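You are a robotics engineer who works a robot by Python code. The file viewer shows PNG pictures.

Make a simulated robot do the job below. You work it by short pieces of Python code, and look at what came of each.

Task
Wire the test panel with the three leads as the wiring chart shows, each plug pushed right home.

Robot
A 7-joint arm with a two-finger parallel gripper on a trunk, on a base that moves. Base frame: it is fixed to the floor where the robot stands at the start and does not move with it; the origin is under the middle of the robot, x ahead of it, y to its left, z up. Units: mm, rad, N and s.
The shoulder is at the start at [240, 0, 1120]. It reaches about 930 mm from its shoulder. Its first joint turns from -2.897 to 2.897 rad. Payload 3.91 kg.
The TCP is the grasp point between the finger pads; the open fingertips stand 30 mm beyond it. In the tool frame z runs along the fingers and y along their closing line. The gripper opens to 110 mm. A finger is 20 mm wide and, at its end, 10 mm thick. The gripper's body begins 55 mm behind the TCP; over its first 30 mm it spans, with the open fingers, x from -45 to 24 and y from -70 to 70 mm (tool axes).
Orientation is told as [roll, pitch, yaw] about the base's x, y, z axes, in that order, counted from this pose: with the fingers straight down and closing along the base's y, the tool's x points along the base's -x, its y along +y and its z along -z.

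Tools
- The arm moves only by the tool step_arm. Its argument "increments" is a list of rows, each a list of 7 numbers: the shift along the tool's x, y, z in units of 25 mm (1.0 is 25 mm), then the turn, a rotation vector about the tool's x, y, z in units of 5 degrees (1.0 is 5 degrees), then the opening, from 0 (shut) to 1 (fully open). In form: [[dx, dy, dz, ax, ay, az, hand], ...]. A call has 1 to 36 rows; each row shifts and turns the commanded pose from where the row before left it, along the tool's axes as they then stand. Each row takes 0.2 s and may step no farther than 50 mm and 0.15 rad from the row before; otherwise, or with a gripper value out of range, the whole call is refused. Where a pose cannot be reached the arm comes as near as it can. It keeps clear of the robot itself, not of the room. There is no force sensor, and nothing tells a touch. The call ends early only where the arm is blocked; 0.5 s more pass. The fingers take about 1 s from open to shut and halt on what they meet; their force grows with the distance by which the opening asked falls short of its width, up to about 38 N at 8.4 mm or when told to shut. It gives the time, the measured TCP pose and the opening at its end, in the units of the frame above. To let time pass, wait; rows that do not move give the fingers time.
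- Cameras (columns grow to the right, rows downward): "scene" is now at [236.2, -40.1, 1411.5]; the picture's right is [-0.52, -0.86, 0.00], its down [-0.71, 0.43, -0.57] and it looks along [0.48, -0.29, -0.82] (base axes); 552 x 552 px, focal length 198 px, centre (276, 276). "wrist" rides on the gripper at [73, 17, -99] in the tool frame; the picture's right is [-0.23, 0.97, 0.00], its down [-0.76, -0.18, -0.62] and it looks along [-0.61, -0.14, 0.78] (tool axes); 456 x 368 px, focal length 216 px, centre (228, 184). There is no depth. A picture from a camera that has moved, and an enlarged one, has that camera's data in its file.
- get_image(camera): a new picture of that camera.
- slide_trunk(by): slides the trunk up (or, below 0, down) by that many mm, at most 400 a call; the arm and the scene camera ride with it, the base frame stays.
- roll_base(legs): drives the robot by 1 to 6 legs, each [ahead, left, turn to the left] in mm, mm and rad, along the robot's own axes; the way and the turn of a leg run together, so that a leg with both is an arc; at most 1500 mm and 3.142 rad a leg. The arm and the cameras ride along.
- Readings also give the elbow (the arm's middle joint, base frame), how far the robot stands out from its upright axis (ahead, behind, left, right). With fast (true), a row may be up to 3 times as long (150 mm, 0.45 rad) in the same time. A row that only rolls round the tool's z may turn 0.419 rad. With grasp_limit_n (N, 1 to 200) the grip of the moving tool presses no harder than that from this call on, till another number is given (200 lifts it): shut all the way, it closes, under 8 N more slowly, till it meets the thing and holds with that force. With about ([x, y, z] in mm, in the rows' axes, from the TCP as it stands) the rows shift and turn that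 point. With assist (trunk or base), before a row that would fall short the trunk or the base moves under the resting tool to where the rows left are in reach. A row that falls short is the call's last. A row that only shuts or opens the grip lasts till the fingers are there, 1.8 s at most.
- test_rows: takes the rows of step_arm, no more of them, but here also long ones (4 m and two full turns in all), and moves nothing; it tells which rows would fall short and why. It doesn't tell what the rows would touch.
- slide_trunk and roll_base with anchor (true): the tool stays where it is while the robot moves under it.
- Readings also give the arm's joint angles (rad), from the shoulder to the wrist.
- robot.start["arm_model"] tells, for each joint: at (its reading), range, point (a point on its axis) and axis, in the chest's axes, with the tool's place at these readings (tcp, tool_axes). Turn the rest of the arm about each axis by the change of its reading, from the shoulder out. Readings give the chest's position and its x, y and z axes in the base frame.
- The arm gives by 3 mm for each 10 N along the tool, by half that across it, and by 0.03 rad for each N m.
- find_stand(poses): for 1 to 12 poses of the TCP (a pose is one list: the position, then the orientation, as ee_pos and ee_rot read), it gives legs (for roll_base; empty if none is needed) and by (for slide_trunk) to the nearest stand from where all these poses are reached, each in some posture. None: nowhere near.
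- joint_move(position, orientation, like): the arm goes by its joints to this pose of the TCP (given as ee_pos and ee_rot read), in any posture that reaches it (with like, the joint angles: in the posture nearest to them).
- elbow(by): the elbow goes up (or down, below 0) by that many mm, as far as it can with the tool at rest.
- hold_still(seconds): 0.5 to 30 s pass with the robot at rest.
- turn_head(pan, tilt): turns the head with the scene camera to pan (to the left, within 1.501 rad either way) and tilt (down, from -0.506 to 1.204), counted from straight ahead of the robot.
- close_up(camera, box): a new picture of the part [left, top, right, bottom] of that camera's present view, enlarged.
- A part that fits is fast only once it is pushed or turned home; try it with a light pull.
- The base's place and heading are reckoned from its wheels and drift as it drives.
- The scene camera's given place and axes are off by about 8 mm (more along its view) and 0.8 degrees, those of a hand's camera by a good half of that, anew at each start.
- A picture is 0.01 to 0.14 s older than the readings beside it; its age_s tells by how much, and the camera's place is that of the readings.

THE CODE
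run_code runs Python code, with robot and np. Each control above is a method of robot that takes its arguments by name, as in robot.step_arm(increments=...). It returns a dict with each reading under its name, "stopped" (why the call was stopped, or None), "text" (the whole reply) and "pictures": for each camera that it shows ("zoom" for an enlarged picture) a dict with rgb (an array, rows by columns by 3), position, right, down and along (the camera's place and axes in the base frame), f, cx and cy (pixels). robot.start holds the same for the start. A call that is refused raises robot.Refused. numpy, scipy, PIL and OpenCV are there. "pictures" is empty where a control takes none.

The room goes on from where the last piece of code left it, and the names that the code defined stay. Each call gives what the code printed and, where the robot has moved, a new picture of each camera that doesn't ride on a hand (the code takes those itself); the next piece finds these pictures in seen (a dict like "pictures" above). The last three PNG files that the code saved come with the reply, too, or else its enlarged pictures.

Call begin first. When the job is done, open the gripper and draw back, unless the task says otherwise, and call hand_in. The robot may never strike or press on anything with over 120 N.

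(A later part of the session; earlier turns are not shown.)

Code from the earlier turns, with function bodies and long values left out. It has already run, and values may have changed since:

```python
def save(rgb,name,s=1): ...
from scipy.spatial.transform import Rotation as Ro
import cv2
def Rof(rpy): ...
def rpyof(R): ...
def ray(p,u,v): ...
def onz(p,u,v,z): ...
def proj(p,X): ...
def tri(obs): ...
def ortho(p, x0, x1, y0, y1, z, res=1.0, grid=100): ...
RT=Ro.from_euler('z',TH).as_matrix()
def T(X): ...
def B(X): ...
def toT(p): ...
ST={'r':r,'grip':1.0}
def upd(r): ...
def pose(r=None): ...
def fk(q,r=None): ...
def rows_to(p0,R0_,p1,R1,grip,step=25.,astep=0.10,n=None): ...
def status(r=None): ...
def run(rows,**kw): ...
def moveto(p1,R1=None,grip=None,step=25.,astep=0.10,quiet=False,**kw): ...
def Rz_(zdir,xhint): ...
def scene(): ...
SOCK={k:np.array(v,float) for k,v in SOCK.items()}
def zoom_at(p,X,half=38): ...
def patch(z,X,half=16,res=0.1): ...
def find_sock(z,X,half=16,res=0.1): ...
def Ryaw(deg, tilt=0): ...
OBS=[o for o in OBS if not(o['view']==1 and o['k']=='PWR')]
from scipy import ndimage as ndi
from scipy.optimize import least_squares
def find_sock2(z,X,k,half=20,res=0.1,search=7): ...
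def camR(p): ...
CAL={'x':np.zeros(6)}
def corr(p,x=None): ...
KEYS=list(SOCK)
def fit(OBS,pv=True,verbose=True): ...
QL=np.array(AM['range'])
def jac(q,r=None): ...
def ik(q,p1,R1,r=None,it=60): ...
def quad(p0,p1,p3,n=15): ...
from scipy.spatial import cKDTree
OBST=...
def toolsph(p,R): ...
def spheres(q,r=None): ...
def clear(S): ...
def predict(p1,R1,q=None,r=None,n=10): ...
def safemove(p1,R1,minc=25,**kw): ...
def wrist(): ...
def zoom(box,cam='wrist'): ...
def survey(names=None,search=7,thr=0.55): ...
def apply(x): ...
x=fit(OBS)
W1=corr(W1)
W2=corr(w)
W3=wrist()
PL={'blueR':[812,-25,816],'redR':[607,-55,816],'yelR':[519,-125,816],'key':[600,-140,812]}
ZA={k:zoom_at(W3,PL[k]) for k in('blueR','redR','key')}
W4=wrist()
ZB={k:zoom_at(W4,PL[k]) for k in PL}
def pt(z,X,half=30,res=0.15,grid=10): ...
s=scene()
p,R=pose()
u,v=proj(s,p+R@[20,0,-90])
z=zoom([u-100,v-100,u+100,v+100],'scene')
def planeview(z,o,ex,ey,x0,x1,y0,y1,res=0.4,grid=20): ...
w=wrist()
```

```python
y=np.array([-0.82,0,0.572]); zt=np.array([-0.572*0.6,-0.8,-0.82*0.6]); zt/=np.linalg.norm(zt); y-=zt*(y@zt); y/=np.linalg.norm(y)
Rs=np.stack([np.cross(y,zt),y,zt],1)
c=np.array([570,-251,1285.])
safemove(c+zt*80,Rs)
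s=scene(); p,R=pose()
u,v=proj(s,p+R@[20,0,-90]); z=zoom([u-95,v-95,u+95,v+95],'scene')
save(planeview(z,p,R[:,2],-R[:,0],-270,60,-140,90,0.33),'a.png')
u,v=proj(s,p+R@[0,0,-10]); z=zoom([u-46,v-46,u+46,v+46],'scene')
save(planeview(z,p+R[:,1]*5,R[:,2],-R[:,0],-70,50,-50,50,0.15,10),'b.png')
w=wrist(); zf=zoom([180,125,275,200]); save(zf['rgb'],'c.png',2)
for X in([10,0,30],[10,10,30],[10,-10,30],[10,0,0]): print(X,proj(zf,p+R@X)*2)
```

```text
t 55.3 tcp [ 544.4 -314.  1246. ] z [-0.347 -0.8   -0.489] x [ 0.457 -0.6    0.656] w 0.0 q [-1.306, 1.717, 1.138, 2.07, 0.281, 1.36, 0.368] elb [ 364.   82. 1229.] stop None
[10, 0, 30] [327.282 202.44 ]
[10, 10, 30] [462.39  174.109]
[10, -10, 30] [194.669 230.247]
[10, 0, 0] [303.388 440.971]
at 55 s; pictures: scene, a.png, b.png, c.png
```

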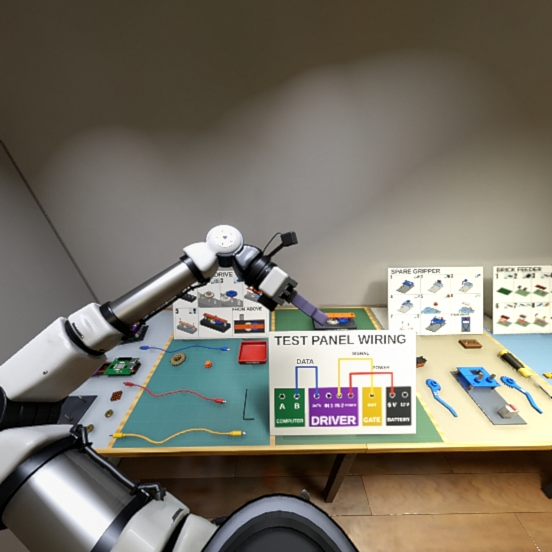

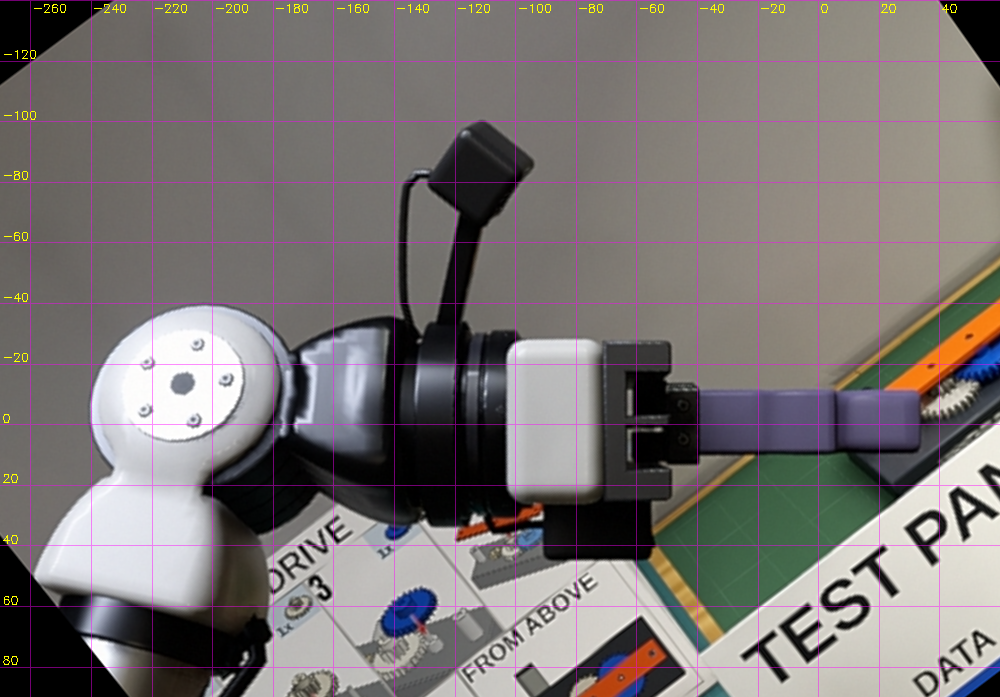

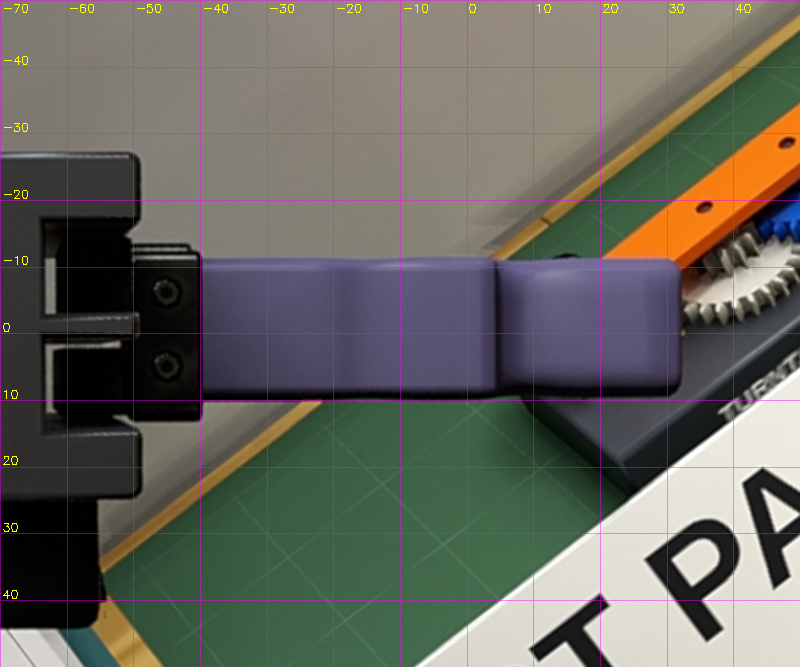

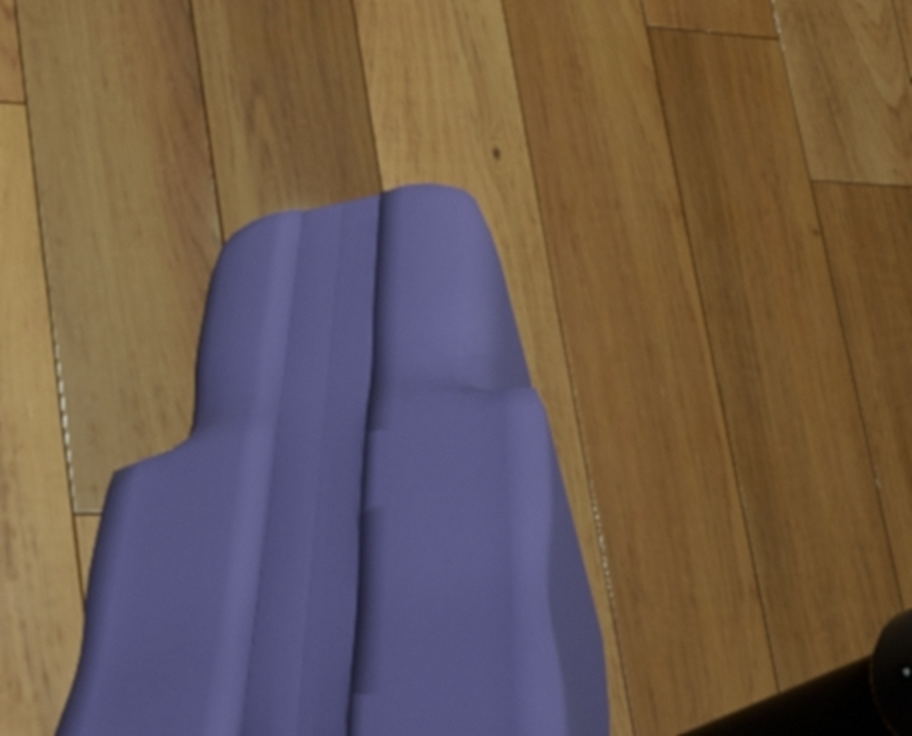

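```python
print('bar screw L',tri([(W1,240.2,150),(W2,139,133)]))
print('bar screw R',tri([(W1,172.7,165),(W2,47.5,22.5)]))
print('motor top',tri([(W1,232,165),(W2,92,104)]))
print('model base front-left bottom',tri([(W1,242,120),(W2,170,107)]))
print('sign corner',tri([(W1,337.5,83),(W2,215.5,170)]))
print('chart base corner',tri([(W3,122,160),(W2,282.5,152)]))
print('board screw',tri([(W1,312,8.5),(W3,106.5,185)]))
print('tray top corner', tri([(W3,218,221),(W4,55,111)]))
w=wrist()
# table height from photo-consistency of mat grid/tape between views
def ncc(a,b,X,half,zs):
    out=[]
    for z in zs:
        A=ortho(a,X[0]-half,X[0]+half,X[1]-half,X[1]+half,z,1,0).astype(np.float32);Bq=ortho(b,X[0]-half,X[0]+half,X[1]-half,X[1]+half,z,1,0).astype(np.float32)
        A-=cv2.GaussianBlur(A,(0,0),8);Bq-=cv2.GaussianBlur(Bq,(0,0),8)
        out.append((A*Bq).sum()/np.sqrt((A*A).sum()*(Bq*Bq).sum()))
    i=np.argmax(out); return zs[i],out[i]
zs=np.arange(790,830,0.5)
print(ncc(W1,W2,[930,-235],25,zs), ncc(W1,W2,[1055,-480],25,zs), ncc(W3,W4,[620,-135],20,zs), ncc(W3,W4,[812,-25],30,zs),ncc(W3,W4,[740,20],25,zs))
```

```text
bar screw L (array([ 945.799, -432.206,  873.004]), [array([0. , 0.2]), array([ 0.3, -0.1])])
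bar screw R (array([ 947.043, -588.754,  876.147]), [array([0., 0.]), array([ 0.2, -0. ])])
motor top (array([1016.573, -465.042,  818.192]), [array([0. , 0.6]), array([ 1. , -0.4])])
model base front-left bottom (array([ 905.702, -417.358,  807.32 ]), [array([-0.1, -0.3]), array([-0.3,  0.2])])
sign corner (array([ 874.764, -210.501,  809.604]), [array([0.1, 1.2]), array([ 0.8, -0.4])])
chart base corner (array([ 705.941, -221.017,  802.96 ]), [array([-0.1, -0.2]), array([-0.1,  0.1])])
board screw (array([ 739.356, -262.923,  809.392]), [array([0.2, 0.9]), array([-0.5, -0.7])])
tray top corner (array([842.47 , -94.26 , 818.093]), [array([ 0.2, -0.4]), array([-0.7, -0.1])])
(np.float64(805.0), np.float32(0.9202371)) (np.float64(816.0), np.float32(0.83099246)) (np.float64(815.0), np.float32(0.49868277)) (np.float64(805.0), np.float32(0.8401289)) (np.float64(802.0), np.float32(0.7659428))
at 55 s; pictures: none, as the robot has not moved
```

```python
ZT=804.
def toolsph(p,R):
    S=[]
    for y in(-48,-24,0,24,48):
        S.append([10,y,-68,17]);S.append([-10,y,-68,17]); S.append([0,y*0.8,-88,26])
    S+= [[-30,0,-70,20],[-30,20,-70,20],[-30,-20,-70,20],[0,0,-120,35],[0,0,-150,38],[0,0,-205,52],[83,24,-112,21],[55,18,-125,14],[0,0,20,13],[0,0,-5,18],[0,0,-30,20]]
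    S=np.array(S,float); return np.hstack([p+S[:,:3]@R.T,S[:,3:]])
OBST['model']=np.vstack([quad([933,-420,877],[962,-420,877],[933,-600,877],10),quad([900,-415,835],[1000,-415,835],[900,-600,835],10)])
TREE={k:cKDTree(v) for k,v in OBST.items()}
def Rpick(ang,phi=45):
    # plug tip points along table direction ang (deg from +a towards +l)
    d=np.array([np.cos(np.radians(ang)),np.sin(np.radians(ang)),0]); f=np.radians(phi); up=np.array([0,0,1.])
    return Rz_(np.sin(f)*d-np.cos(f)*up, np.cos(f)*d+np.sin(f)*up)
def Rins(ang,th=45):
    # wrist leans towards table direction ang
    h=np.array([np.cos(np.radians(ang)),np.sin(np.radians(ang)),0]); f=np.radians(th); up=np.array([0,0,1.])
    return Rz_(-np.sin(f)*h-np.cos(f)*up, np.cos(f)*h-np.sin(f)*up)
def fake(a,l,z=1160,hd=0):
    Rb=RT@Ro.from_euler('z',hd).as_matrix()
    return {'chest axes':Rb.T,'chest position':B([a,l,z])+Rb@[140,0,0]}
rng=np.random.default_rng(0)
def best_postures(p1,R1,r,n=25):
    out=[]
    for i in range(n):
        q0=np.array([-0.6,1.8,1.3,1.3,0.8,1.4,0.3])+rng.normal(size=7)*[.5,.3,.8,.4,.8,.4,.8]
        q,e=ik(np.clip(q0,QL[:,0],QL[:,1]),np.array(p1,float),R1,r,40)
        if e<1e-3:
            c=clear(spheres(q,r)); c.pop('model'); out.append((round(min(c.values())),min(c,key=c.get),q.round(2),fk(q,r)[2][3].round(0)))
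    out.sort(key=lambda t:-t[0]); return out
tasks={'blue':([812,-8,828],Rpick(-90)),'red':([607,-38,828],Rpick(-97)),'yel':([519,-108,828],Rpick(-90)),
 'B':([802,-337,884],Rins(0)),'PWR':([804,-498,884],Rins(0)),'6V':([806,-622,884],Rins(0)),'P1a':([960,-325,828],Rpick(0)),'P1d':([930,-320,828],Rpick(45))}
for st in[(100,-330),(100,-420)]:
    r=fake(*st); print(st)
    for k,(p1,R1) in tasks.items():
        o=best_postures(p1,R1,r)
        print(' ',k,len(o),o[0] if o else None, o[len(o)//2][:1]+o[len(o)//2][2:] if o else '')
```

```text
(100, -330)
  blue 25 (21, 'signL', array([-1.16,  1.44,  1.98,  0.81,  0.65,  1.54,  2.09]), array([ 510.,  -16., 1101.])) (21, array([-1.2 ,  1.25,  1.52,  0.81,  1.11,  1.7 ,  1.97]), array([ 497.,  -24., 1048.]))
  red 25 (175, 'chart', array([-1.79,  1.43,  1.91,  1.6 ,  0.98,  1.51,  1.99]), array([ 295.,   23., 1096.])) (175, array([-1.85,  1.21,  1.71,  1.6 ,  1.19,  1.71,  1.89]), array([ 283.,    2., 1028.]))
  yel 24 (87, 'chart', array([-2.28,  0.88,  1.68,  2.  ,  1.45,  1.93,  1.66]), array([187., -99., 927.])) (87, array([-1.97,  1.7 ,  2.19,  2.  ,  0.83,  1.13,  2.01]), array([ 227.,   13., 1185.]))
  B 25 (70, 'signL', array([-0.44,  1.81,  2.34,  1.27,  0.64,  1.65, -0.45]), array([ 673., -202., 1222.])) (32, array([-0.57,  1.63,  2.03,  1.27,  0.91,  1.8 , -0.6 ]), array([ 661., -164., 1167.]))
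  PWR 25 (74, 'wall', array([-0.06,  1.83,  2.51,  1.13,  0.34,  1.59, -0.52]), array([ 696., -329., 1225.])) (15, array([-0.24,  1.61,  2.03,  1.13,  0.77,  1.74, -0.76]), array([ 697., -273., 1160.]))
  6V 25 (29, 'chart', array([ 0.19,  1.69,  2.45,  0.81,  0.3 ,  1.7 , -0.64]), array([ 690., -419., 1176.])) (2, array([ 0.09,  1.58,  2.1 ,  0.81,  0.62,  1.77, -0.77]), array([ 696., -394., 1146.]))
  P1a 25 (38, 'signL', array([-0.49,  1.95,  2.56,  1.77, -0.41, -0.57,  0.9 ]), array([ 654., -186., 1266.])) (24, array([-0.77,  1.68,  2.17,  1.77,  2.61,  0.75, -1.69]), array([ 620., -101., 1179.]))
  P1d 21 (73, 'chart', array([-0.26,  1.93,  2.56,  1.69, -1.11, -1.05,  0.7 ]), array([ 680., -258., 1260.])) (-9, array([-0.73,  1.18,  1.72,  1.69,  2.74,  1.67, -1.8 ]), array([ 611., -136., 1019.]))
(100, -420)
  blue 0 None 
  red 25 (175, 'chart', array([-1.72,  1.07,  1.4 ,  1.24,  1.42,  2.  ,  2.06]), array([327., -99., 994.])) (175, array([-1.73,  1.13,  1.47,  1.24,  1.35,  1.95,  2.07]), array([ 324.,  -92., 1008.]))
  yel 23 (87, 'chart', array([-2.08,  1.35,  1.86,  1.71,  1.1 ,  1.6 ,  1.96]), array([ 198.,  -99., 1070.])) (87, array([-2.12,  1.21,  1.75,  1.71,  1.22,  1.73,  1.9 ]), array([ 196., -116., 1028.]))
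  B 24 (70, 'signL', array([-0.48,  1.88,  2.54,  1.24,  0.58,  1.63, -0.23]), array([ 661., -275., 1242.])) (23, array([-0.69,  1.65,  2.07,  1.24,  0.97,  1.85, -0.45]), array([ 638., -215., 1173.]))
  PWR 24 (74, 'wall', array([-0.23,  1.87,  2.51,  1.24,  0.42,  1.58, -0.43]), array([ 688., -360., 1238.])) (17, array([-0.43,  1.63,  2.04,  1.24,  0.83,  1.76, -0.68]), array([ 681., -299., 1167.]))
  6V 22 (54, 'signR', array([-0.05,  1.75,  2.37,  1.06,  0.44,  1.64, -0.62]), array([ 699., -426., 1200.])) (4, array([ 0.8 ,  1.59, -2.02,  1.06, -1.17,  1.97,  0.21]), array([ 613., -657., 1152.]))
  P1a 25 (38, 'signL', array([-0.66,  1.94,  2.56,  1.74, -0.25, -0.45,  0.89]), array([ 625., -223., 1263.])) (-27, array([-1.15,  1.05,  1.63,  1.74,  2.59,  0.97, -0.74]), array([ 499., -149.,  980.]))
  P1d 23 (63, 'chart', array([-0.45,  1.94,  2.57,  1.72,  2.16,  0.97, -2.39]), array([ 660., -285., 1263.])) (-49, array([-0.91,  1.25,  1.78,  1.72,  2.71,  1.53, -1.74]), array([ 575., -173., 1039.]))
at 55 s; pictures: none, as the robot has not moved
```

```python
safemove([600,-120,1150],Ryaw(120,10),grip=1.0)
safemove([600,-60,1050],Ryaw(165,-15))
w=wrist(); save(w['rgb'],'a.png',2); W5=w; print(w['position'])
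```

```text
t 57.9 tcp [ 597.3 -120.1 1151. ] z [ 0.086 -0.147 -0.985] x [ 0.494 -0.853  0.17 ] w 109.8 q [-1.578, 1.899, 1.203, 2.091, 1.028, 1.552, 0.436] elb [ 271.   85. 1288.] stop None
t 60.0 tcp [ 600.   -59.4 1048.9] z [-0.246  0.061 -0.967] x [ 0.934 -0.253 -0.253] w 109.8 q [-1.421, 1.92, 1.574, 1.974, 1.178, 1.679, -0.265] elb [ 327.   77. 1285.] stop None
[ 693.577 -110.502 1130.025]
at 60 s; pictures: scene, a.png
```

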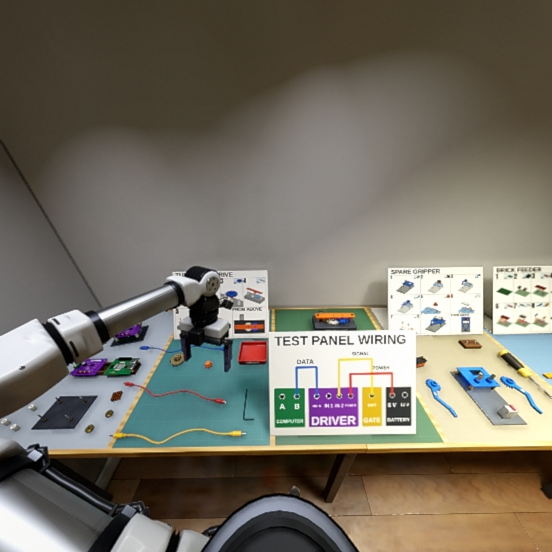

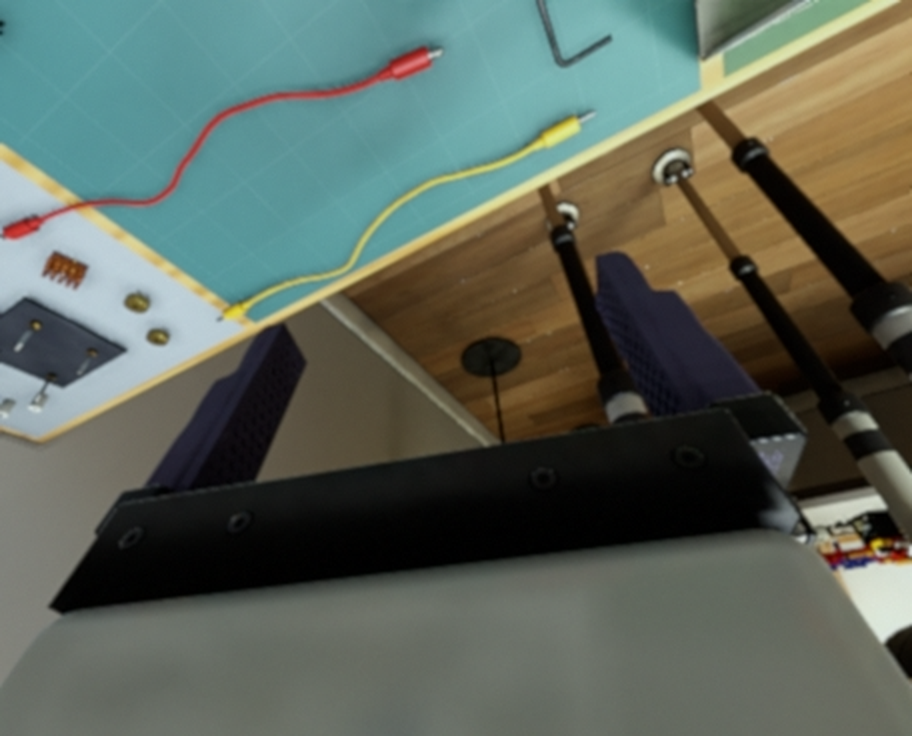

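```python
save(ortho(W5,430,760,-300,360,ZT+2,0.6,50),'a.png')
ZC={k:zoom_at(W5,PL[k]) for k in('redR','yelR')}
PL['redR'][2]=809.5;PL['yelR'][2]=809.5
save(np.hstack([pt(ZA['redR'],PL['redR']),pt(ZC['redR'],PL['redR']),pt(ZC['yelR'],PL['yelR'])]),'b.png')
```

```text
at 60 s; pictures: a.png, b.png
```

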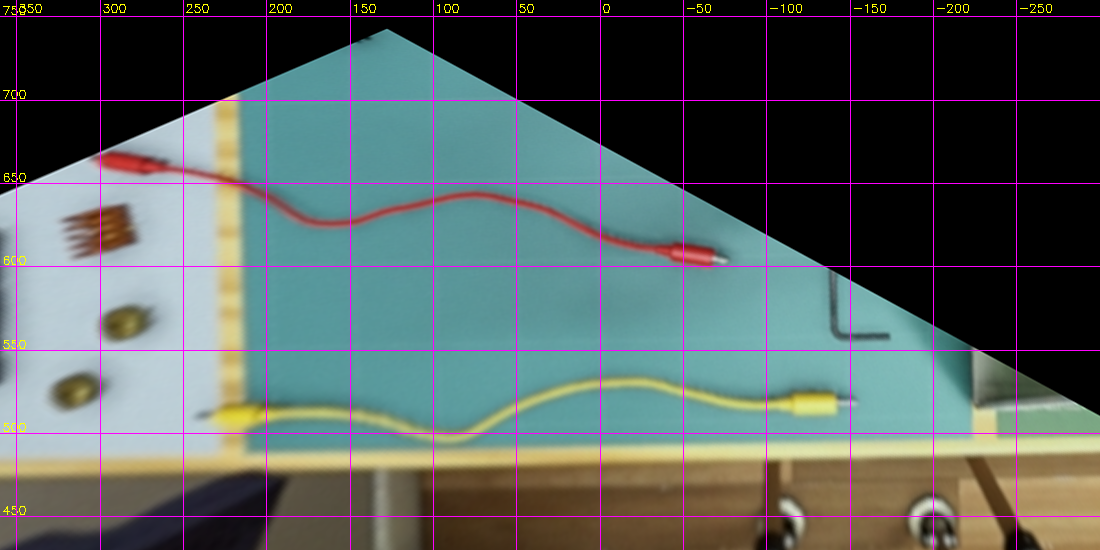

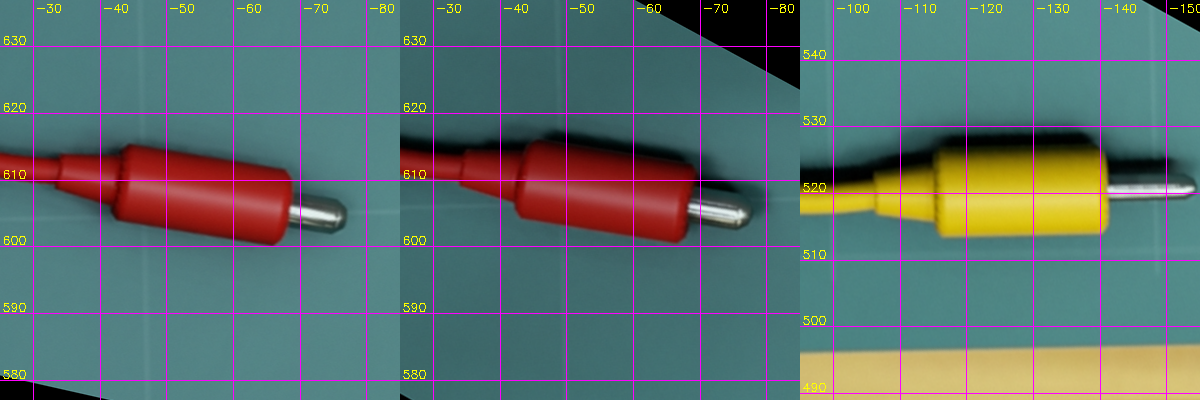

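```python
safemove([600,-30,1180],Ryaw(130,0))
r=upd(robot.roll_base(legs=[[0,-90,0],[105,0,0]])); print(r['text']); status()
print(T([*r['robot x, y, heading'][:2],0]))
```

```text
t 61.8 tcp [ 603.5  -32.2 1180.9] z [-0.     0.006 -1.   ] x [ 0.646 -0.763 -0.005] w 109.8 q [-1.571, 1.909, 1.206, 1.894, 1.129, 1.791, 0.436] elb [ 270.   82. 1293.] stop None
time_s: 64.2
ee_pos: [623.2, -355.8, 1179.3]
ee_rot: [-0.004, -0.005, 1.924]
gripper_width: 109.8
joint angles: [-1.573, 1.909, 1.204, 1.895, 1.129, 1.789, 0.436]
elbow: [354.1, -137.1, 1294.0]
trunk travel left (down, up): [-677.0, 5.0]
robot x, y, heading: [-15.5, -349.6, -0.342]
stands out: [663.0, 340.0, 409.0, 340.0]
chest position: [115.7, -404.5, 1161.7]
chest axes: [[0.9402, -0.3405, -0.0007], [0.3405, 0.9402, 0.0], [0.0006, -0.0003, 1.0]]
head pan, tilt: [0.002, 0.55]
t 64.2 tcp [ 707.3 -121.2 1179.3] z [-0.     0.006 -1.   ] x [ 0.646 -0.763 -0.005] w 109.8 q [-1.573, 1.909, 1.204, 1.895, 1.129, 1.789, 0.436] elb [ 380.   -8. 1294.] stop None
[ 104.983 -333.825    0.   ]
at 64 s; pictures: scene
```

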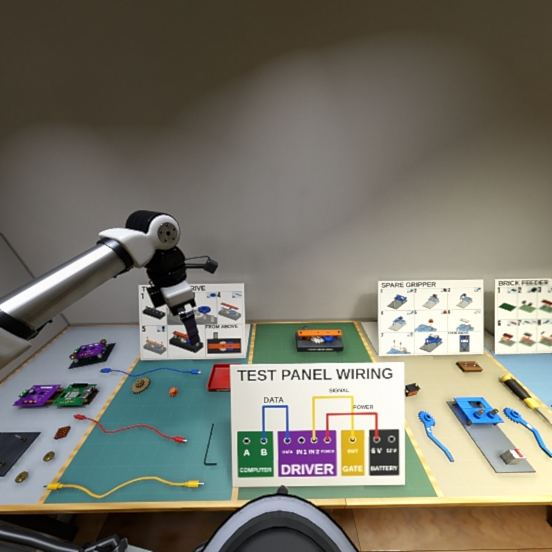

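```python
def curclear():
    return {k:round(v) for k,v in clear(spheres(ST['r']['joint angles'])).items()}
def gmove(p1,R1=None,chunk=60,achunk=0.3,minc=12,want=55,verbose=True,**kw):
    p0,Rc=pose(); p1=np.array(p1,float)
    if R1 is None: R1=Rc
    w=Ro.from_matrix(Rc.T@R1).as_rotvec()
    n=max(1,int(np.ceil(max(np.linalg.norm(p1-p0)/chunk,np.linalg.norm(w)/achunk))))
    for t in np.linspace(0,1,n+1)[1:]:
        pt_,Rt=p0+t*(p1-p0),Rc@Ro.from_rotvec(w*t).as_matrix()
        q,e,m=predict(pt_,Rt,n=3)
        armc=clear(spheres(q)[len(toolsph(pt_,Rt)):])['chart']
        if armc<want and ST['r']['joint angles'][2]<2.5:
            try:
                r=upd(robot.elbow(by=float(min(120,2*(want-armc)+20))))
                if verbose: print('  elbow raised',r['stopped'],T(r['elbow']).round(0))
            except robot.Refused as ex: print('  elbow refused',ex)
            q,e,m=predict(pt_,Rt,n=3)
        if e>3e-3 or min(m.values())<minc: print('NOT MOVED',q,e,m); raise Exception('unsafe')
        r=moveto(pt_,Rt,quiet=True,**kw)
        if verbose: print(pose()[0].round(0),np.round(r['joint angles'],2),T(r['elbow']).round(0),'chest z',r['chest position'][2],curclear())
        if r['stopped']: raise Exception('stopped')
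    status()
gmove([820,-450,1130],Rins(0,5),chunk=100)
gmove([806,-498,960],Rins(0,45),chunk=40)
w,t=survey(search=8); save(w['rgb'],'a.png',2); save(t,'b.png')
```

```text
[ 736. -203. 1169.] [-1.41  1.99  1.27  1.93  1.07  1.7   0.04] [ 433.  -23. 1316.] chest z 1161.8 {'chart': 96, 'signL': 269, 'signR': 522, 'model': 387, 'wall': 264}
[ 764. -284. 1152.] [-1.17  1.96  1.31  1.92  1.09  1.71 -0.39] [ 507.  -52. 1310.] chest z 1162.1 {'chart': 107, 'signL': 245, 'signR': 439, 'model': 323, 'wall': 220}
[ 790. -369. 1144.] [-0.93  1.96  1.37  1.83  1.09  1.69 -0.74] [ 571. -100. 1307.] chest z 1160.5 {'chart': 127, 'signL': 246, 'signR': 364, 'model': 276, 'wall': 180}
[ 822. -450. 1130.] [-0.68  1.99  1.49  1.67  1.07  1.64 -1.02] [ 625. -162. 1310.] chest z 1160.5 {'chart': 151, 'signL': 264, 'signR': 292, 'model': 246, 'wall': 140}
t 69.3 tcp [ 821.8 -449.9 1129.7] z [-0.091 -0.004 -0.996] x [ 0.996 -0.005 -0.091] w 109.8 q [-0.679, 1.988, 1.494, 1.674, 1.07, 1.644, -1.016] elb [ 625. -162. 1310.] stop None
[ 818. -460. 1095.] [-0.62  1.92  1.56  1.62  1.02  1.68 -1.02] [ 644. -173. 1283.] chest z 1160.5 {'chart': 139, 'signL': 253, 'signR': 259, 'model': 218, 'wall': 130}
[ 815. -469. 1063.] [-0.55  1.85  1.62  1.54  0.98  1.74 -0.98] [ 661. -188. 1259.] chest z 1160.6 {'chart': 110, 'signL': 244, 'signR': 230, 'model': 196, 'wall': 121}
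[ 813. -477. 1027.] [-0.48  1.78  1.68  1.46  0.94  1.78 -0.98] [ 674. -207. 1229.] chest z 1160.5 {'chart': 79, 'signL': 227, 'signR': 211, 'model': 174, 'wall': 111}
  elbow raised None [ 674. -211. 1252.]
[ 808. -488.  992.] [-0.41  1.76  1.82  1.36  0.83  1.78 -0.91] [ 685. -230. 1217.] chest z 1160.6 {'chart': 69, 'signL': 208, 'signR': 192, 'model': 134, 'wall': 91}
  elbow raised None [ 678. -256. 1276.]
[ 805. -498.  961.] [-0.26  1.83  2.12  1.24  0.57  1.74 -0.74] [ 697. -277. 1232.] chest z 1160.5 {'chart': 85, 'signL': 206, 'signR': 179, 'model': 82, 'wall': 73}
t 75.3 tcp [ 804.6 -498.4  960.7] z [-0.708 -0.002 -0.707] x [ 0.707  0.    -0.708] w 109.8 q [-0.264, 1.827, 2.124, 1.241, 0.569, 1.737, -0.737] elb [ 697. -277. 1232.] stop None
B [0.6 1.2] 0.69; DATA [0.7 0.8] 0.76; IN1 [1.  0.7] 0.77; IN2 [1.  0.7] 0.77; PWR [1.2 0.8] 0.76; OUT [1.3 1.4] 0.59;
at 75 s; pictures: scene, a.png, b.png
```

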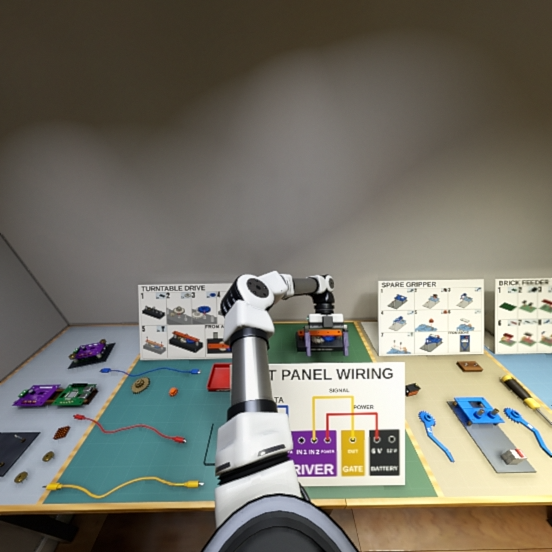

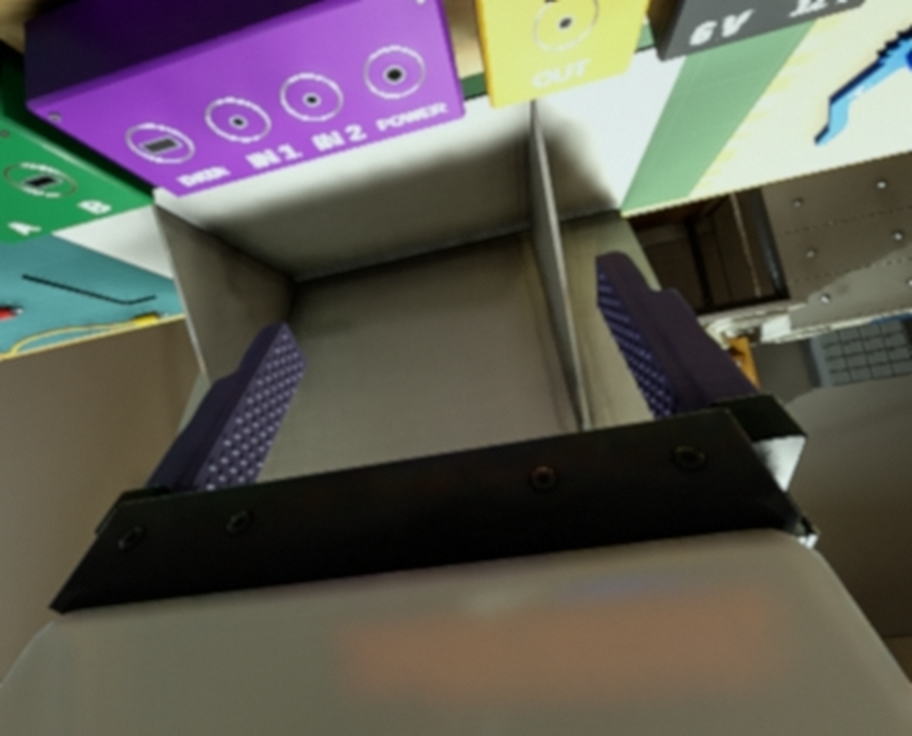

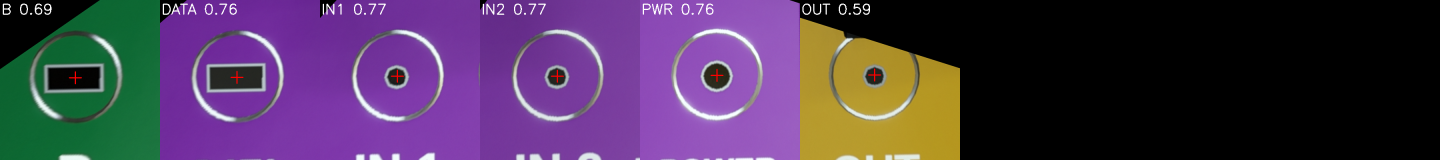

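```python
V0=ST['view']-1  # first view of this stand
ts=[]
gmove([806,-498,905],Rins(0,45),chunk=30); w,t=survey(search=4); ts.append(t); save(w['rgb'],'a.png',2)
gmove([806,-600,915],Rins(0,45),chunk=35); w,t=survey(search=4); ts.append(t)
gmove([790,-560,960],Rins(0,20),chunk=35); w,t=survey(search=4); ts.append(t)
gmove([790,-480,940],Rins(-50,15),chunk=45); w,t=survey(search=4); ts.append(t)
gmove([790,-400,940],Rins(40,20),chunk=45); w,t=survey(search=4); ts.append(t)
save(np.vstack(ts),'b.png')
```

```text
[ 806. -498.  933.] [-0.25  1.78  2.14  1.22  0.6   1.71 -0.72] [ 697. -280. 1220.] chest z 1160.5 {'chart': 70, 'signL': 199, 'signR': 177, 'model': 54, 'wall': 72}
  elbow raised None [ 700. -291. 1233.]
[ 807. -497.  903.] [-0.21  1.76  2.23  1.19  0.57  1.66 -0.67] [ 702. -292. 1208.] chest z 1162.5 {'chart': 65, 'signL': 195, 'signR': 174, 'model': 27, 'wall': 72}
t 77.6 tcp [ 806.9 -497.5  903.2] z [-0.705 -0.002 -0.709] x [ 0.709  0.    -0.705] w 109.8 q [-0.213, 1.765, 2.229, 1.194, 0.567, 1.66, -0.67] elb [ 702. -292. 1208.] stop None
B [1.6 3.5] 0.6; DATA [2.3 2. ] 0.68; IN1 [2.8 1.4] 0.72; IN2 [3.1 1.1] 0.72; PWR [3.6 1. ] 0.71; OUT [3.7 1.5] 0.5; 6V [3.4 2.1] 0.63; 
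[ 805. -531.  909.] [-0.15  1.75  2.21  1.14  0.56  1.67 -0.71] [ 705. -313. 1203.] chest z 1162.5 {'chart': 60, 'signL': 215, 'signR': 143, 'model': 30, 'wall': 73}
  elbow raised None [ 702. -336. 1226.]
[ 806. -566.  909.] [-0.05  1.77  2.26  1.08  0.48  1.67 -0.71] [ 706. -349. 1204.] chest z 1156.6 {'chart': 60, 'signL': 236, 'signR': 108, 'model': 32, 'wall': 73}
  elbow raised None [ 700. -375. 1230.]
[ 806. -600.  915.] [ 0.07  1.8   2.39  1.01  0.33  1.67 -0.67] [ 701. -387. 1212.] chest z 1153.7 {'chart': 65, 'signL': 267, 'signR': 75, 'model': 42, 'wall': 72}
t 82.0 tcp [ 806.1 -600.   914.7] z [-0.707  0.002 -0.707] x [ 0.707 -0.    -0.707] w 109.8 q [0.07, 1.803, 2.391, 1.007, 0.333, 1.672, -0.674] elb [ 701. -387. 1212.] stop None
IN1 [ 2.5 -3.1] 0.43; IN2 [ 2.5 -3.1] 0.52; PWR [ 2.8 -2.8] 0.5; OUT [ 3.5 -1.9] 0.54; 6V [ 3.1 -0.3] 0.64; 12V [3.9 0.5] 0.59; 
[ 798. -580.  937.] [-0.11  1.91  2.2   1.31  0.57  1.47 -0.82] [ 694. -328. 1257.] chest z 1156.6 {'chart': 107, 'signL': 267, 'signR': 102, 'model': 90, 'wall': 114}
[ 790. -561.  961.] [-0.29  1.96  2.    1.57  0.82  1.35 -1.  ] [ 682. -277. 1280.] chest z 1153.4 {'chart': 112, 'signL': 277, 'signR': 138, 'model': 141, 'wall': 147}
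t 84.1 tcp [ 790.1 -560.6  960.7] z [-0.343  0.001 -0.939] x [ 0.939 -0.001 -0.343] w 109.8 q [-0.29, 1.965, 2.002, 1.567, 0.824, 1.353, -1.005] elb [ 682. -277. 1280.] stop None
DATA [ 1.7 -1.8] 0.76; IN1 [ 1.9 -1.9] 0.78; IN2 [ 1.9 -2. ] 0.77; PWR [ 2. -2.] 0.78; OUT [ 2.  -1.4] 0.77; 6V [ 2.  -0.8] 0.7; 12V [ 2.2 -0.5] 0.69; 
[ 791. -535.  955.] [-0.34  1.92  1.96  1.62  0.97  1.41 -0.78] [ 680. -256. 1272.] chest z 1158.3 {'chart': 105, 'signL': 269, 'signR': 139, 'model': 140, 'wall': 162}
[ 790. -506.  947.] [-0.39  1.92  1.95  1.69  1.07  1.41 -0.53] [ 673. -237. 1269.] chest z 1158.3 {'chart': 103, 'signL': 266, 'signR': 153, 'model': 133, 'wall': 183}
[ 789. -480.  938.] [-0.44  1.93  1.95  1.77  1.18  1.41 -0.3 ] [ 668. -223. 1274.] chest z 1158.3 {'chart': 98, 'signL': 250, 'signR': 174, 'model': 130, 'wall': 201}
t 87.3 tcp [ 788.7 -480.4  938. ] z [-0.164  0.204 -0.965] x [ 0.623 -0.737 -0.262] w 109.8 q [-0.44, 1.932, 1.946, 1.772, 1.183, 1.408, -0.298] elb [ 668. -223. 1274.] stop None
A [ 1.1 -1.4] 0.61; B [ 1.1 -1.4] 0.67; DATA [ 0.9 -1.2] 0.74; IN1 [ 0.9 -1.1] 0.75; IN2 [ 0.7 -0.9] 0.75; PWR [ 0.7 -0.7] 0.76; 
[ 790. -465.  939.] [-0.48  1.93  1.95  1.75  1.11  1.4  -0.47] [ 668. -208. 1270.] chest z 1158.3 {'chart': 105, 'signL': 232, 'signR': 183, 'model': 130, 'wall': 185}
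[ 789. -454.  939.] [-0.53  1.94  1.96  1.75  1.05  1.35 -0.67] [ 658. -196. 1275.] chest z 1158.3 {'chart': 108, 'signL': 216, 'signR': 205, 'model': 131, 'wall': 168}
[ 788. -441.  940.] [-0.6   1.9   1.93  1.75  1.03  1.36 -0.86] [ 646. -172. 1265.] chest z 1160.8 {'chart': 111, 'signL': 202, 'signR': 238, 'model': 128, 'wall': 155}
[ 791. -427.  938.] [-0.66  1.9   1.94  1.76  0.97  1.3  -1.04] [ 639. -155. 1266.] chest z 1160.8 {'chart': 110, 'signL': 193, 'signR': 267, 'model': 124, 'wall': 148}
[ 790. -413.  939.] [-0.72  1.92  1.95  1.78  0.92  1.23 -1.23] [ 626. -140. 1273.] chest z 1160.8 {'chart': 108, 'signL': 157, 'signR': 287, 'model': 127, 'wall': 151}
[ 790. -401.  941.] [-0.8   1.9   1.92  1.82  0.94  1.19 -1.45] [ 613. -115. 1268.] chest z 1161.3 {'chart': 105, 'signL': 127, 'signR': 303, 'model': 133, 'wall': 161}
t 94.3 tcp [ 790.3 -401.2  940.9] z [-0.257 -0.212 -0.943] x [ 0.725  0.603 -0.333] w 109.8 q [-0.801, 1.902, 1.918, 1.819, 0.939, 1.187, -1.452] elb [ 613. -115. 1268.] stop None
A [ 2.3 -0.2] 0.72; B [2.6 0.2] 0.73; DATA [2.5 0.8] 0.75; IN1 [2.6 1.3] 0.74; IN2 [2.5 1.6] 0.74; PWR [2.6 2.1] 0.62; OUT [2.3 3.1] 0.57; 6V [2.2 3.3] 0.59; 12V [1.7 3.6] 0.42;
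at 94 s; pictures: scene, a.png, b.png
```

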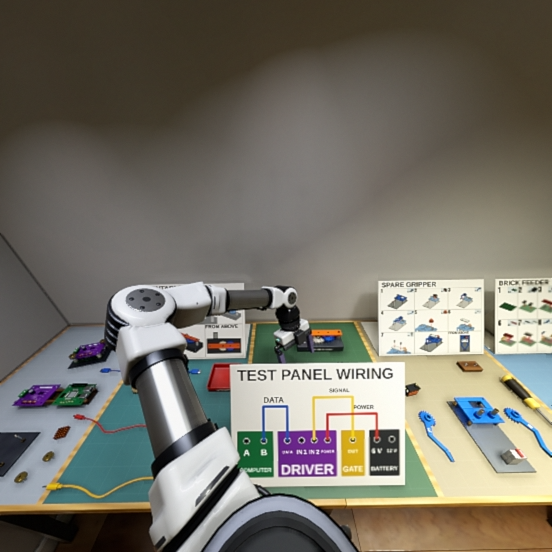

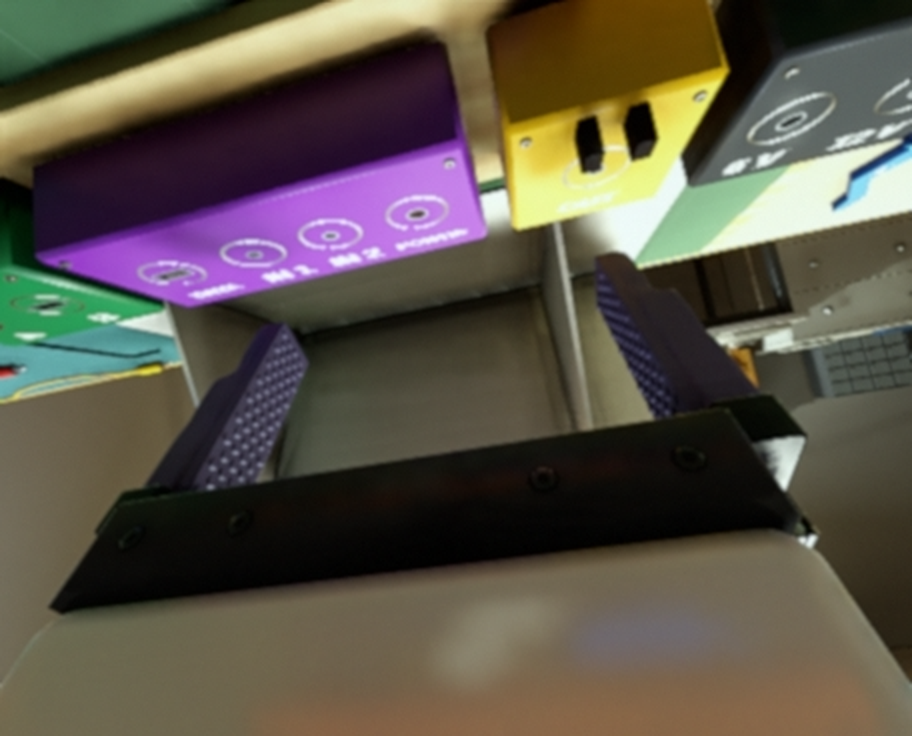

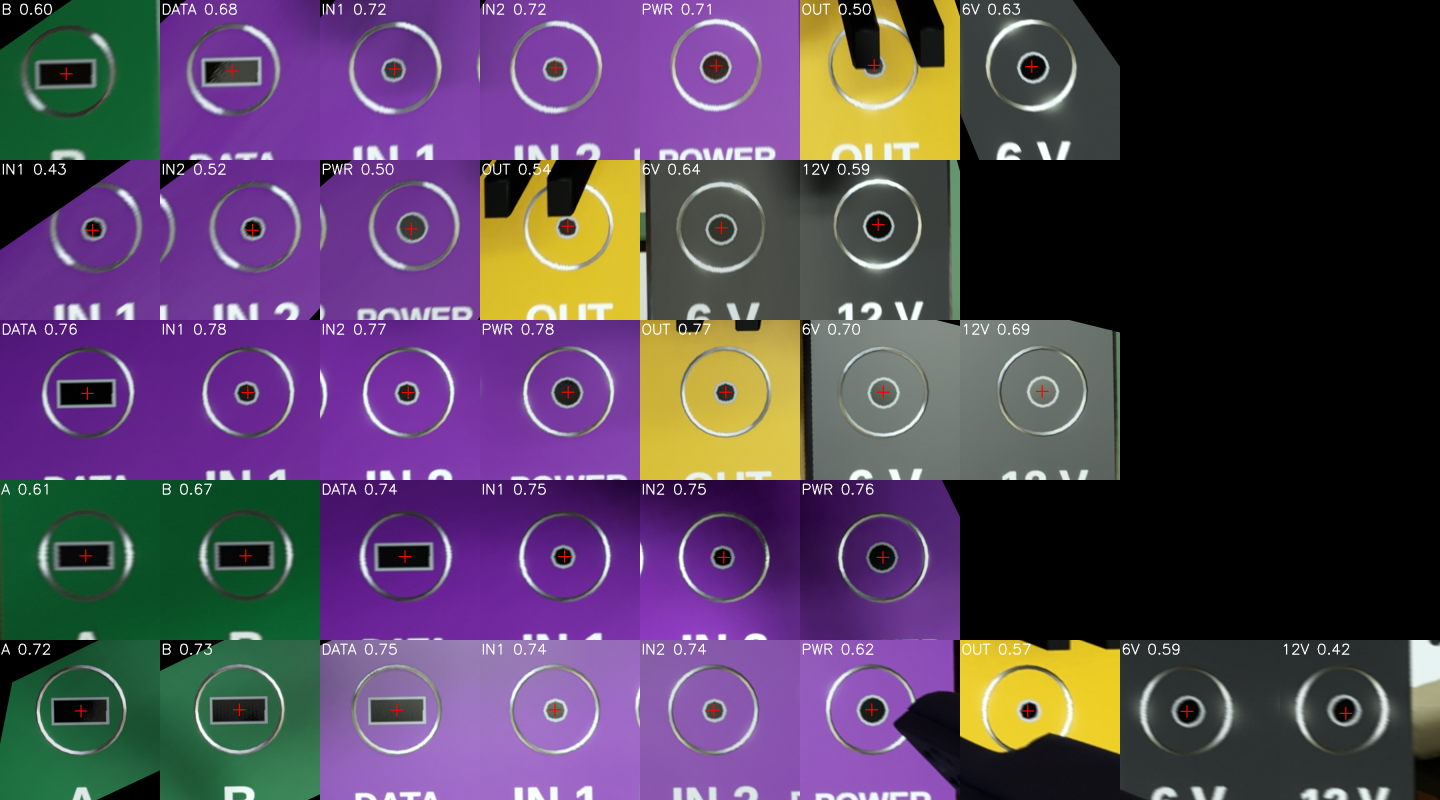

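```python
def find_hole(z,X,k,half=14,res=0.05,search=2.0):
    im=patch(z,X,half,res); f=cv2.GaussianBlur(im.astype(np.float32),(0,0),2)
    n=f.shape[0]
    gx=cv2.Sobel(f,cv2.CV_32F,1,0);gy=cv2.Sobel(f,cv2.CV_32F,0,1);g=np.sqrt((gx**2+gy**2).sum(2)); g=np.minimum(g,np.percentile(g,96))
    m=int((9 if k in('A','B','DATA') else 6)/res); ty,tx=np.mgrid[-m:m+1,-m:m+1]*res; rr=np.hypot(ty,tx)
    if k in('A','B','DATA'): dd=np.maximum(np.abs(tx)-6.75,np.abs(ty)-3.0)
    else: dd=rr-(2.45 if k in('IN1','IN2','OUT') else 3.45)
    t=np.exp(-((dd-0.4)/0.3)**2)+np.exp(-((dd+0.4)/0.3)**2)
    c=cv2.matchTemplate(g,t.astype(np.float32),cv2.TM_CCOEFF_NORMED)
    cy,cx=np.mgrid[:c.shape[0],:c.shape[1]]
    c[np.hypot(cy+m-n/2,cx+m-n/2)*res>search]=-1
    r0,c0=np.unravel_index(np.argmax(c),c.shape); sc=c[r0,c0]; r0+=m;c0+=m
    P=np.array([X[0]+half-r0*res,X[1]+half-c0*res,X[2]])
    im=im.copy(); cv2.drawMarker(im,(int(c0),int(r0)),(255,0,0),0,30,2)
    return P,sc,im
for o in OBS:
    z=corr(o['z']); X=onz(z,*o['uv'],848.7); P,sc,im=find_hole(z,X,o['k']); o['uv2']=proj(z,P); o['sc2']=sc
print(np.round(sorted(o['sc2'] for o in OBS),2))
def fit2(OBS,sess):
    views=sorted({o['view'] for o in OBS}); ns=len(sess)
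    def res(x):
        out=[]
        for o in OBS:
            i=KEYS.index(o['k']); X=x[6+3*i:9+3*i].copy()
            s=sum(o['view']>=v for v in sess)
            if s<ns:
                t=x[33+4*s:37+4*s]; X=X+t[:3]+t[3]/1000*np.array([-(X[1]+480),X[0]-790,0])
            j=views.index(o['view']); dx=x[:6]+x[33+4*ns+6*j:39+4*ns+6*j]
            c=corr(o['z'],dx); out+=list((proj(c,X)-o['uv2'])*np.linalg.norm(X-c['position'])/c['f']/0.08)
        out+=list(x[:3]/6)+list(x[3:6]/12)+list(x[33:33+4*ns]/np.tile([10,10,0.1,10],ns))
        out+=list(x[33+4*ns:]/np.tile([.4,.4,.4,1.5,1.5,1.5],len(views)))
        return np.array(out)
    x0=np.concatenate([CAL['x']]+[SOCK[k] for k in KEYS]+[np.zeros(4*ns+6*len(views))])
    s=least_squares(res,x0,loss='soft_l1',f_scale=2); cov=np.linalg.inv(s.jac.T@s.jac)
    print('rms mm',np.sqrt(np.mean(s.fun[:2*len(OBS)]**2))*0.08,'cal',s.x[:6],'sd',np.sqrt(np.diag(cov))[:9])
    print(s.x[6:33].reshape(9,3).round(2)); print(s.x[33:33+4*ns]); print(s.x[33+4*ns:].reshape(-1,6).round(2))
    return s.x
x=fit2([o for o in OBS if o['sc2']>0.6],[V0]); apply(x)
```

```text
[0.37 0.43 0.49 0.5  0.57 0.64 0.64 0.64 0.64 0.65 0.65 0.67 0.67 0.68 0.68 0.68 0.69 0.69 0.7  0.7  0.7  0.7  0.72 0.72 0.73 0.73 0.73 0.73 0.74
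 0.74 0.77 0.8  0.8  0.8  0.81 0.82 0.82 0.83 0.83 0.83 0.83 0.84 0.84 0.84 0.85 0.85 0.85 0.86 0.86 0.86 0.86 0.86 0.87 0.87 0.87 0.87 0.88 0.88
 0.88 0.88 0.88 0.89 0.89 0.89 0.89 0.89 0.89 0.89 0.89 0.9  0.9  0.9  0.9  0.9  0.9  0.9  0.9  0.91 0.91 0.91 0.91 0.91 0.91 0.91 0.92 0.92 0.92
 0.92 0.93 0.94 0.96 0.96]
rms mm 0.02571641340041652 cal [  6.053  -0.718 -10.038   0.169   1.647   1.346] sd [0.286 0.586 0.656 1.086 1.165 1.296 0.491 0.426 0.714]
[[ 786.53 -291.34  848.12]
 [ 787.15 -335.3   848.05]
 [ 788.01 -395.25  847.91]
 [ 788.52 -431.25  847.86]
 [ 788.96 -463.26  847.8 ]
 [ 789.44 -497.32  847.71]
 [ 790.35 -561.49  847.6 ]
 [ 791.18 -622.74  847.43]
 [ 791.72 -660.87  847.39]]
[-1.291 -0.145  0.026  1.576]
[[ 0.63 -0.   -0.11 -0.17  0.79  0.58]
 [ 0.02 -0.49  0.02  2.15  1.94  0.34]
 [-0.24  0.54 -0.37 -1.85  0.04 -0.91]
 [ 0.02  0.4   0.12 -2.34 -2.69  5.18]
 [-0.49  0.03 -0.21  0.21 -2.34 -2.06]
 [ 0.13 -0.18  0.22  0.12  0.31 -0.7 ]
 [ 0.15  0.04  0.54 -0.13  1.72 -0.46]
 [-0.09 -0.56  0.45  2.49 -0.46 -1.47]
 [ 0.3  -0.15 -0.49  0.51  0.77  1.24]
 [ 0.31 -0.09 -0.71  1.22  0.87  0.64]
 [ 1.1  -0.87  1.83  0.38 -0.4   0.84]
 [ 0.03  0.35 -0.18 -0.48  0.12  0.27]
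 [-1.13  0.39  0.36 -0.77  0.03  1.25]
 [-0.57 -0.01 -0.24 -0.75 -0.61 -2.  ]
 [-0.19  0.39 -0.3  -0.34 -0.67 -0.81]]
at 94 s; pictures: none, as the robot has not moved
```

```python
gmove([800,-400,1130],Rins(0,0),chunk=70,verbose=False)
gmove([720,-80,1140],Ryaw(110,10),chunk=90,verbose=False)
gmove([612,-30,990],Rpick(-99,25),chunk=90,verbose=False,grip=0.35)
def cmask(im,col):
    h=cv2.cvtColor(cv2.GaussianBlur(im,(0,0),1),cv2.COLOR_RGB2HSV).astype(int); H,S_,V=h[...,0],h[...,1],h[...,2]
    if col=='red': return ((H<9)|(H>168))&(S_>90)&(V>35)
    if col=='yel': return (H>17)&(H<38)&(S_>110)&(V>60)
    if col=='blue': return (H>102)&(H<125)&(S_>130)&(V>40)
def plugpose(z,X,col,ang0,half=32,res=0.1):
    X=np.array(X,float); im=patch(z,X,half,res); m=cmask(im,col).astype(np.uint8)
    m=cv2.morphologyEx(m,cv2.MORPH_CLOSE,np.ones((9,9),np.uint8)); m=ndi.binary_fill_holes(m).astype(np.uint8)
    k=int(9/res)|1; mo=cv2.morphologyEx(m,cv2.MORPH_OPEN,cv2.getStructuringElement(cv2.MORPH_ELLIPSE,(k,k)))
    nl,lab,st,cen=cv2.connectedComponentsWithStats(mo); i=1+np.argmin(np.linalg.norm(cen[1:]-half/res,axis=1))
    c=np.array([X[0]+half-cen[i][1]*res,X[1]+half-cen[i][0]*res])
    r_,c_=np.nonzero(lab==i); P=np.stack([X[0]+half-r_*res,X[1]+half-c_*res],1)-c
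    ev,evec=np.linalg.eigh(P.T@P); d=evec[:,1]
    if d@[np.cos(np.radians(ang0)),np.sin(np.radians(ang0))]<0: d=-d
    r_,c_=np.nonzero(m); Pall=np.stack([X[0]+half-r_*res,X[1]+half-c_*res],1)
    for it in range(3):
        n=np.array([-d[1],d[0]]); s=(Pall-c)@d; t=(Pall-c)@n; ss=np.arange(-7,7.1,1);mid=[];wd=[]
        for s0 in ss:
            tt=t[(abs(s-s0)<0.3)&(abs(t)<12)]; mid.append((tt.max()+tt.min())/2); wd.append(tt.max()-tt.min())
        k1,k0=np.polyfit(ss,mid,1); c=c+n*k0; d=d+n*k1; d/=np.linalg.norm(d)
    ang=np.degrees(np.arctan2(d[1],d[0])); C=np.array([*c,X[2]])
    D=np.array([*d,0]); N=np.array([-d[1],d[0],0])
    view=planeview(z,C,D,-N,-30,32,-16,16,0.07,4)
    return C,ang,np.mean(wd),view
w=wrist(); Xg=np.array([608.8,-55.5,809.3]); z1=zoom_at(w,Xg,45)
C,ang,wd,v1=plugpose(z1,Xg,'red',-99); print(C,ang,wd,z1['position'])
def grasp_pose(C,ang,phi=45,s0=2,h0=2.2):
    R=Rpick(ang,phi); d=np.array([np.cos(np.radians(ang)),np.sin(np.radians(ang)),0])
    return C+d*s0+[0,0,h0]-30*R[:,2],R
pg,Rg=grasp_pose(C,ang)
gmove(pg+[0,0,35],Rg,verbose=False)
w=wrist(); z2=zoom_at(w,Xg,55); save(w['rgb'],'b.png',2)
C,ang,wd,v2=plugpose(z2,Xg,'red',-99); print(C,ang,wd,z2['position'])
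save(np.vstack([v1,v2]),'a.png')
```

```text
t 97.4 tcp [ 797.8 -400.2 1130. ] z [ 0.007 -0.002 -1.   ] x [1.    0.    0.007] w 109.8 q [-0.866, 1.925, 1.37, 1.861, 1.178, 1.646, -1.042] elb [ 589. -107. 1291.] stop None
t 102.5 tcp [ 719.9  -81.  1138. ] z [ 0.063 -0.161 -0.985] x [ 0.343 -0.923  0.173] w 109.8 q [-1.606, 1.751, 1.244, 1.815, 1.168, 1.731, 0.915] elb [ 364.   14. 1239.] stop None
t 105.7 tcp [610.6 -30.4 990.3] z [-0.068 -0.418 -0.906] x [-0.147 -0.894  0.423] w 38.9 q [-1.89, 1.543, 1.491, 1.873, 1.138, 1.723, 1.7] elb [ 270.   14. 1144.] stop None
[608.273 -54.539 809.3  ] -99.65197039484477 11.605427074420609 [ 581.656  -53.482 1120.125]
t 108.4 tcp [612.9 -36.3 868.5] z [-0.123 -0.693 -0.71 ] x [-0.12  -0.7    0.704] w 38.9 q [-1.82, 1.307, 1.682, 1.6, 1.107, 1.754, 1.904] elb [ 295.    6. 1060.] stop None
[608.193 -53.334 809.3  ] -99.57579535606003 11.599047481815559 [591.718 -12.636 998.394]
at 108 s; pictures: scene, b.png, a.png
```

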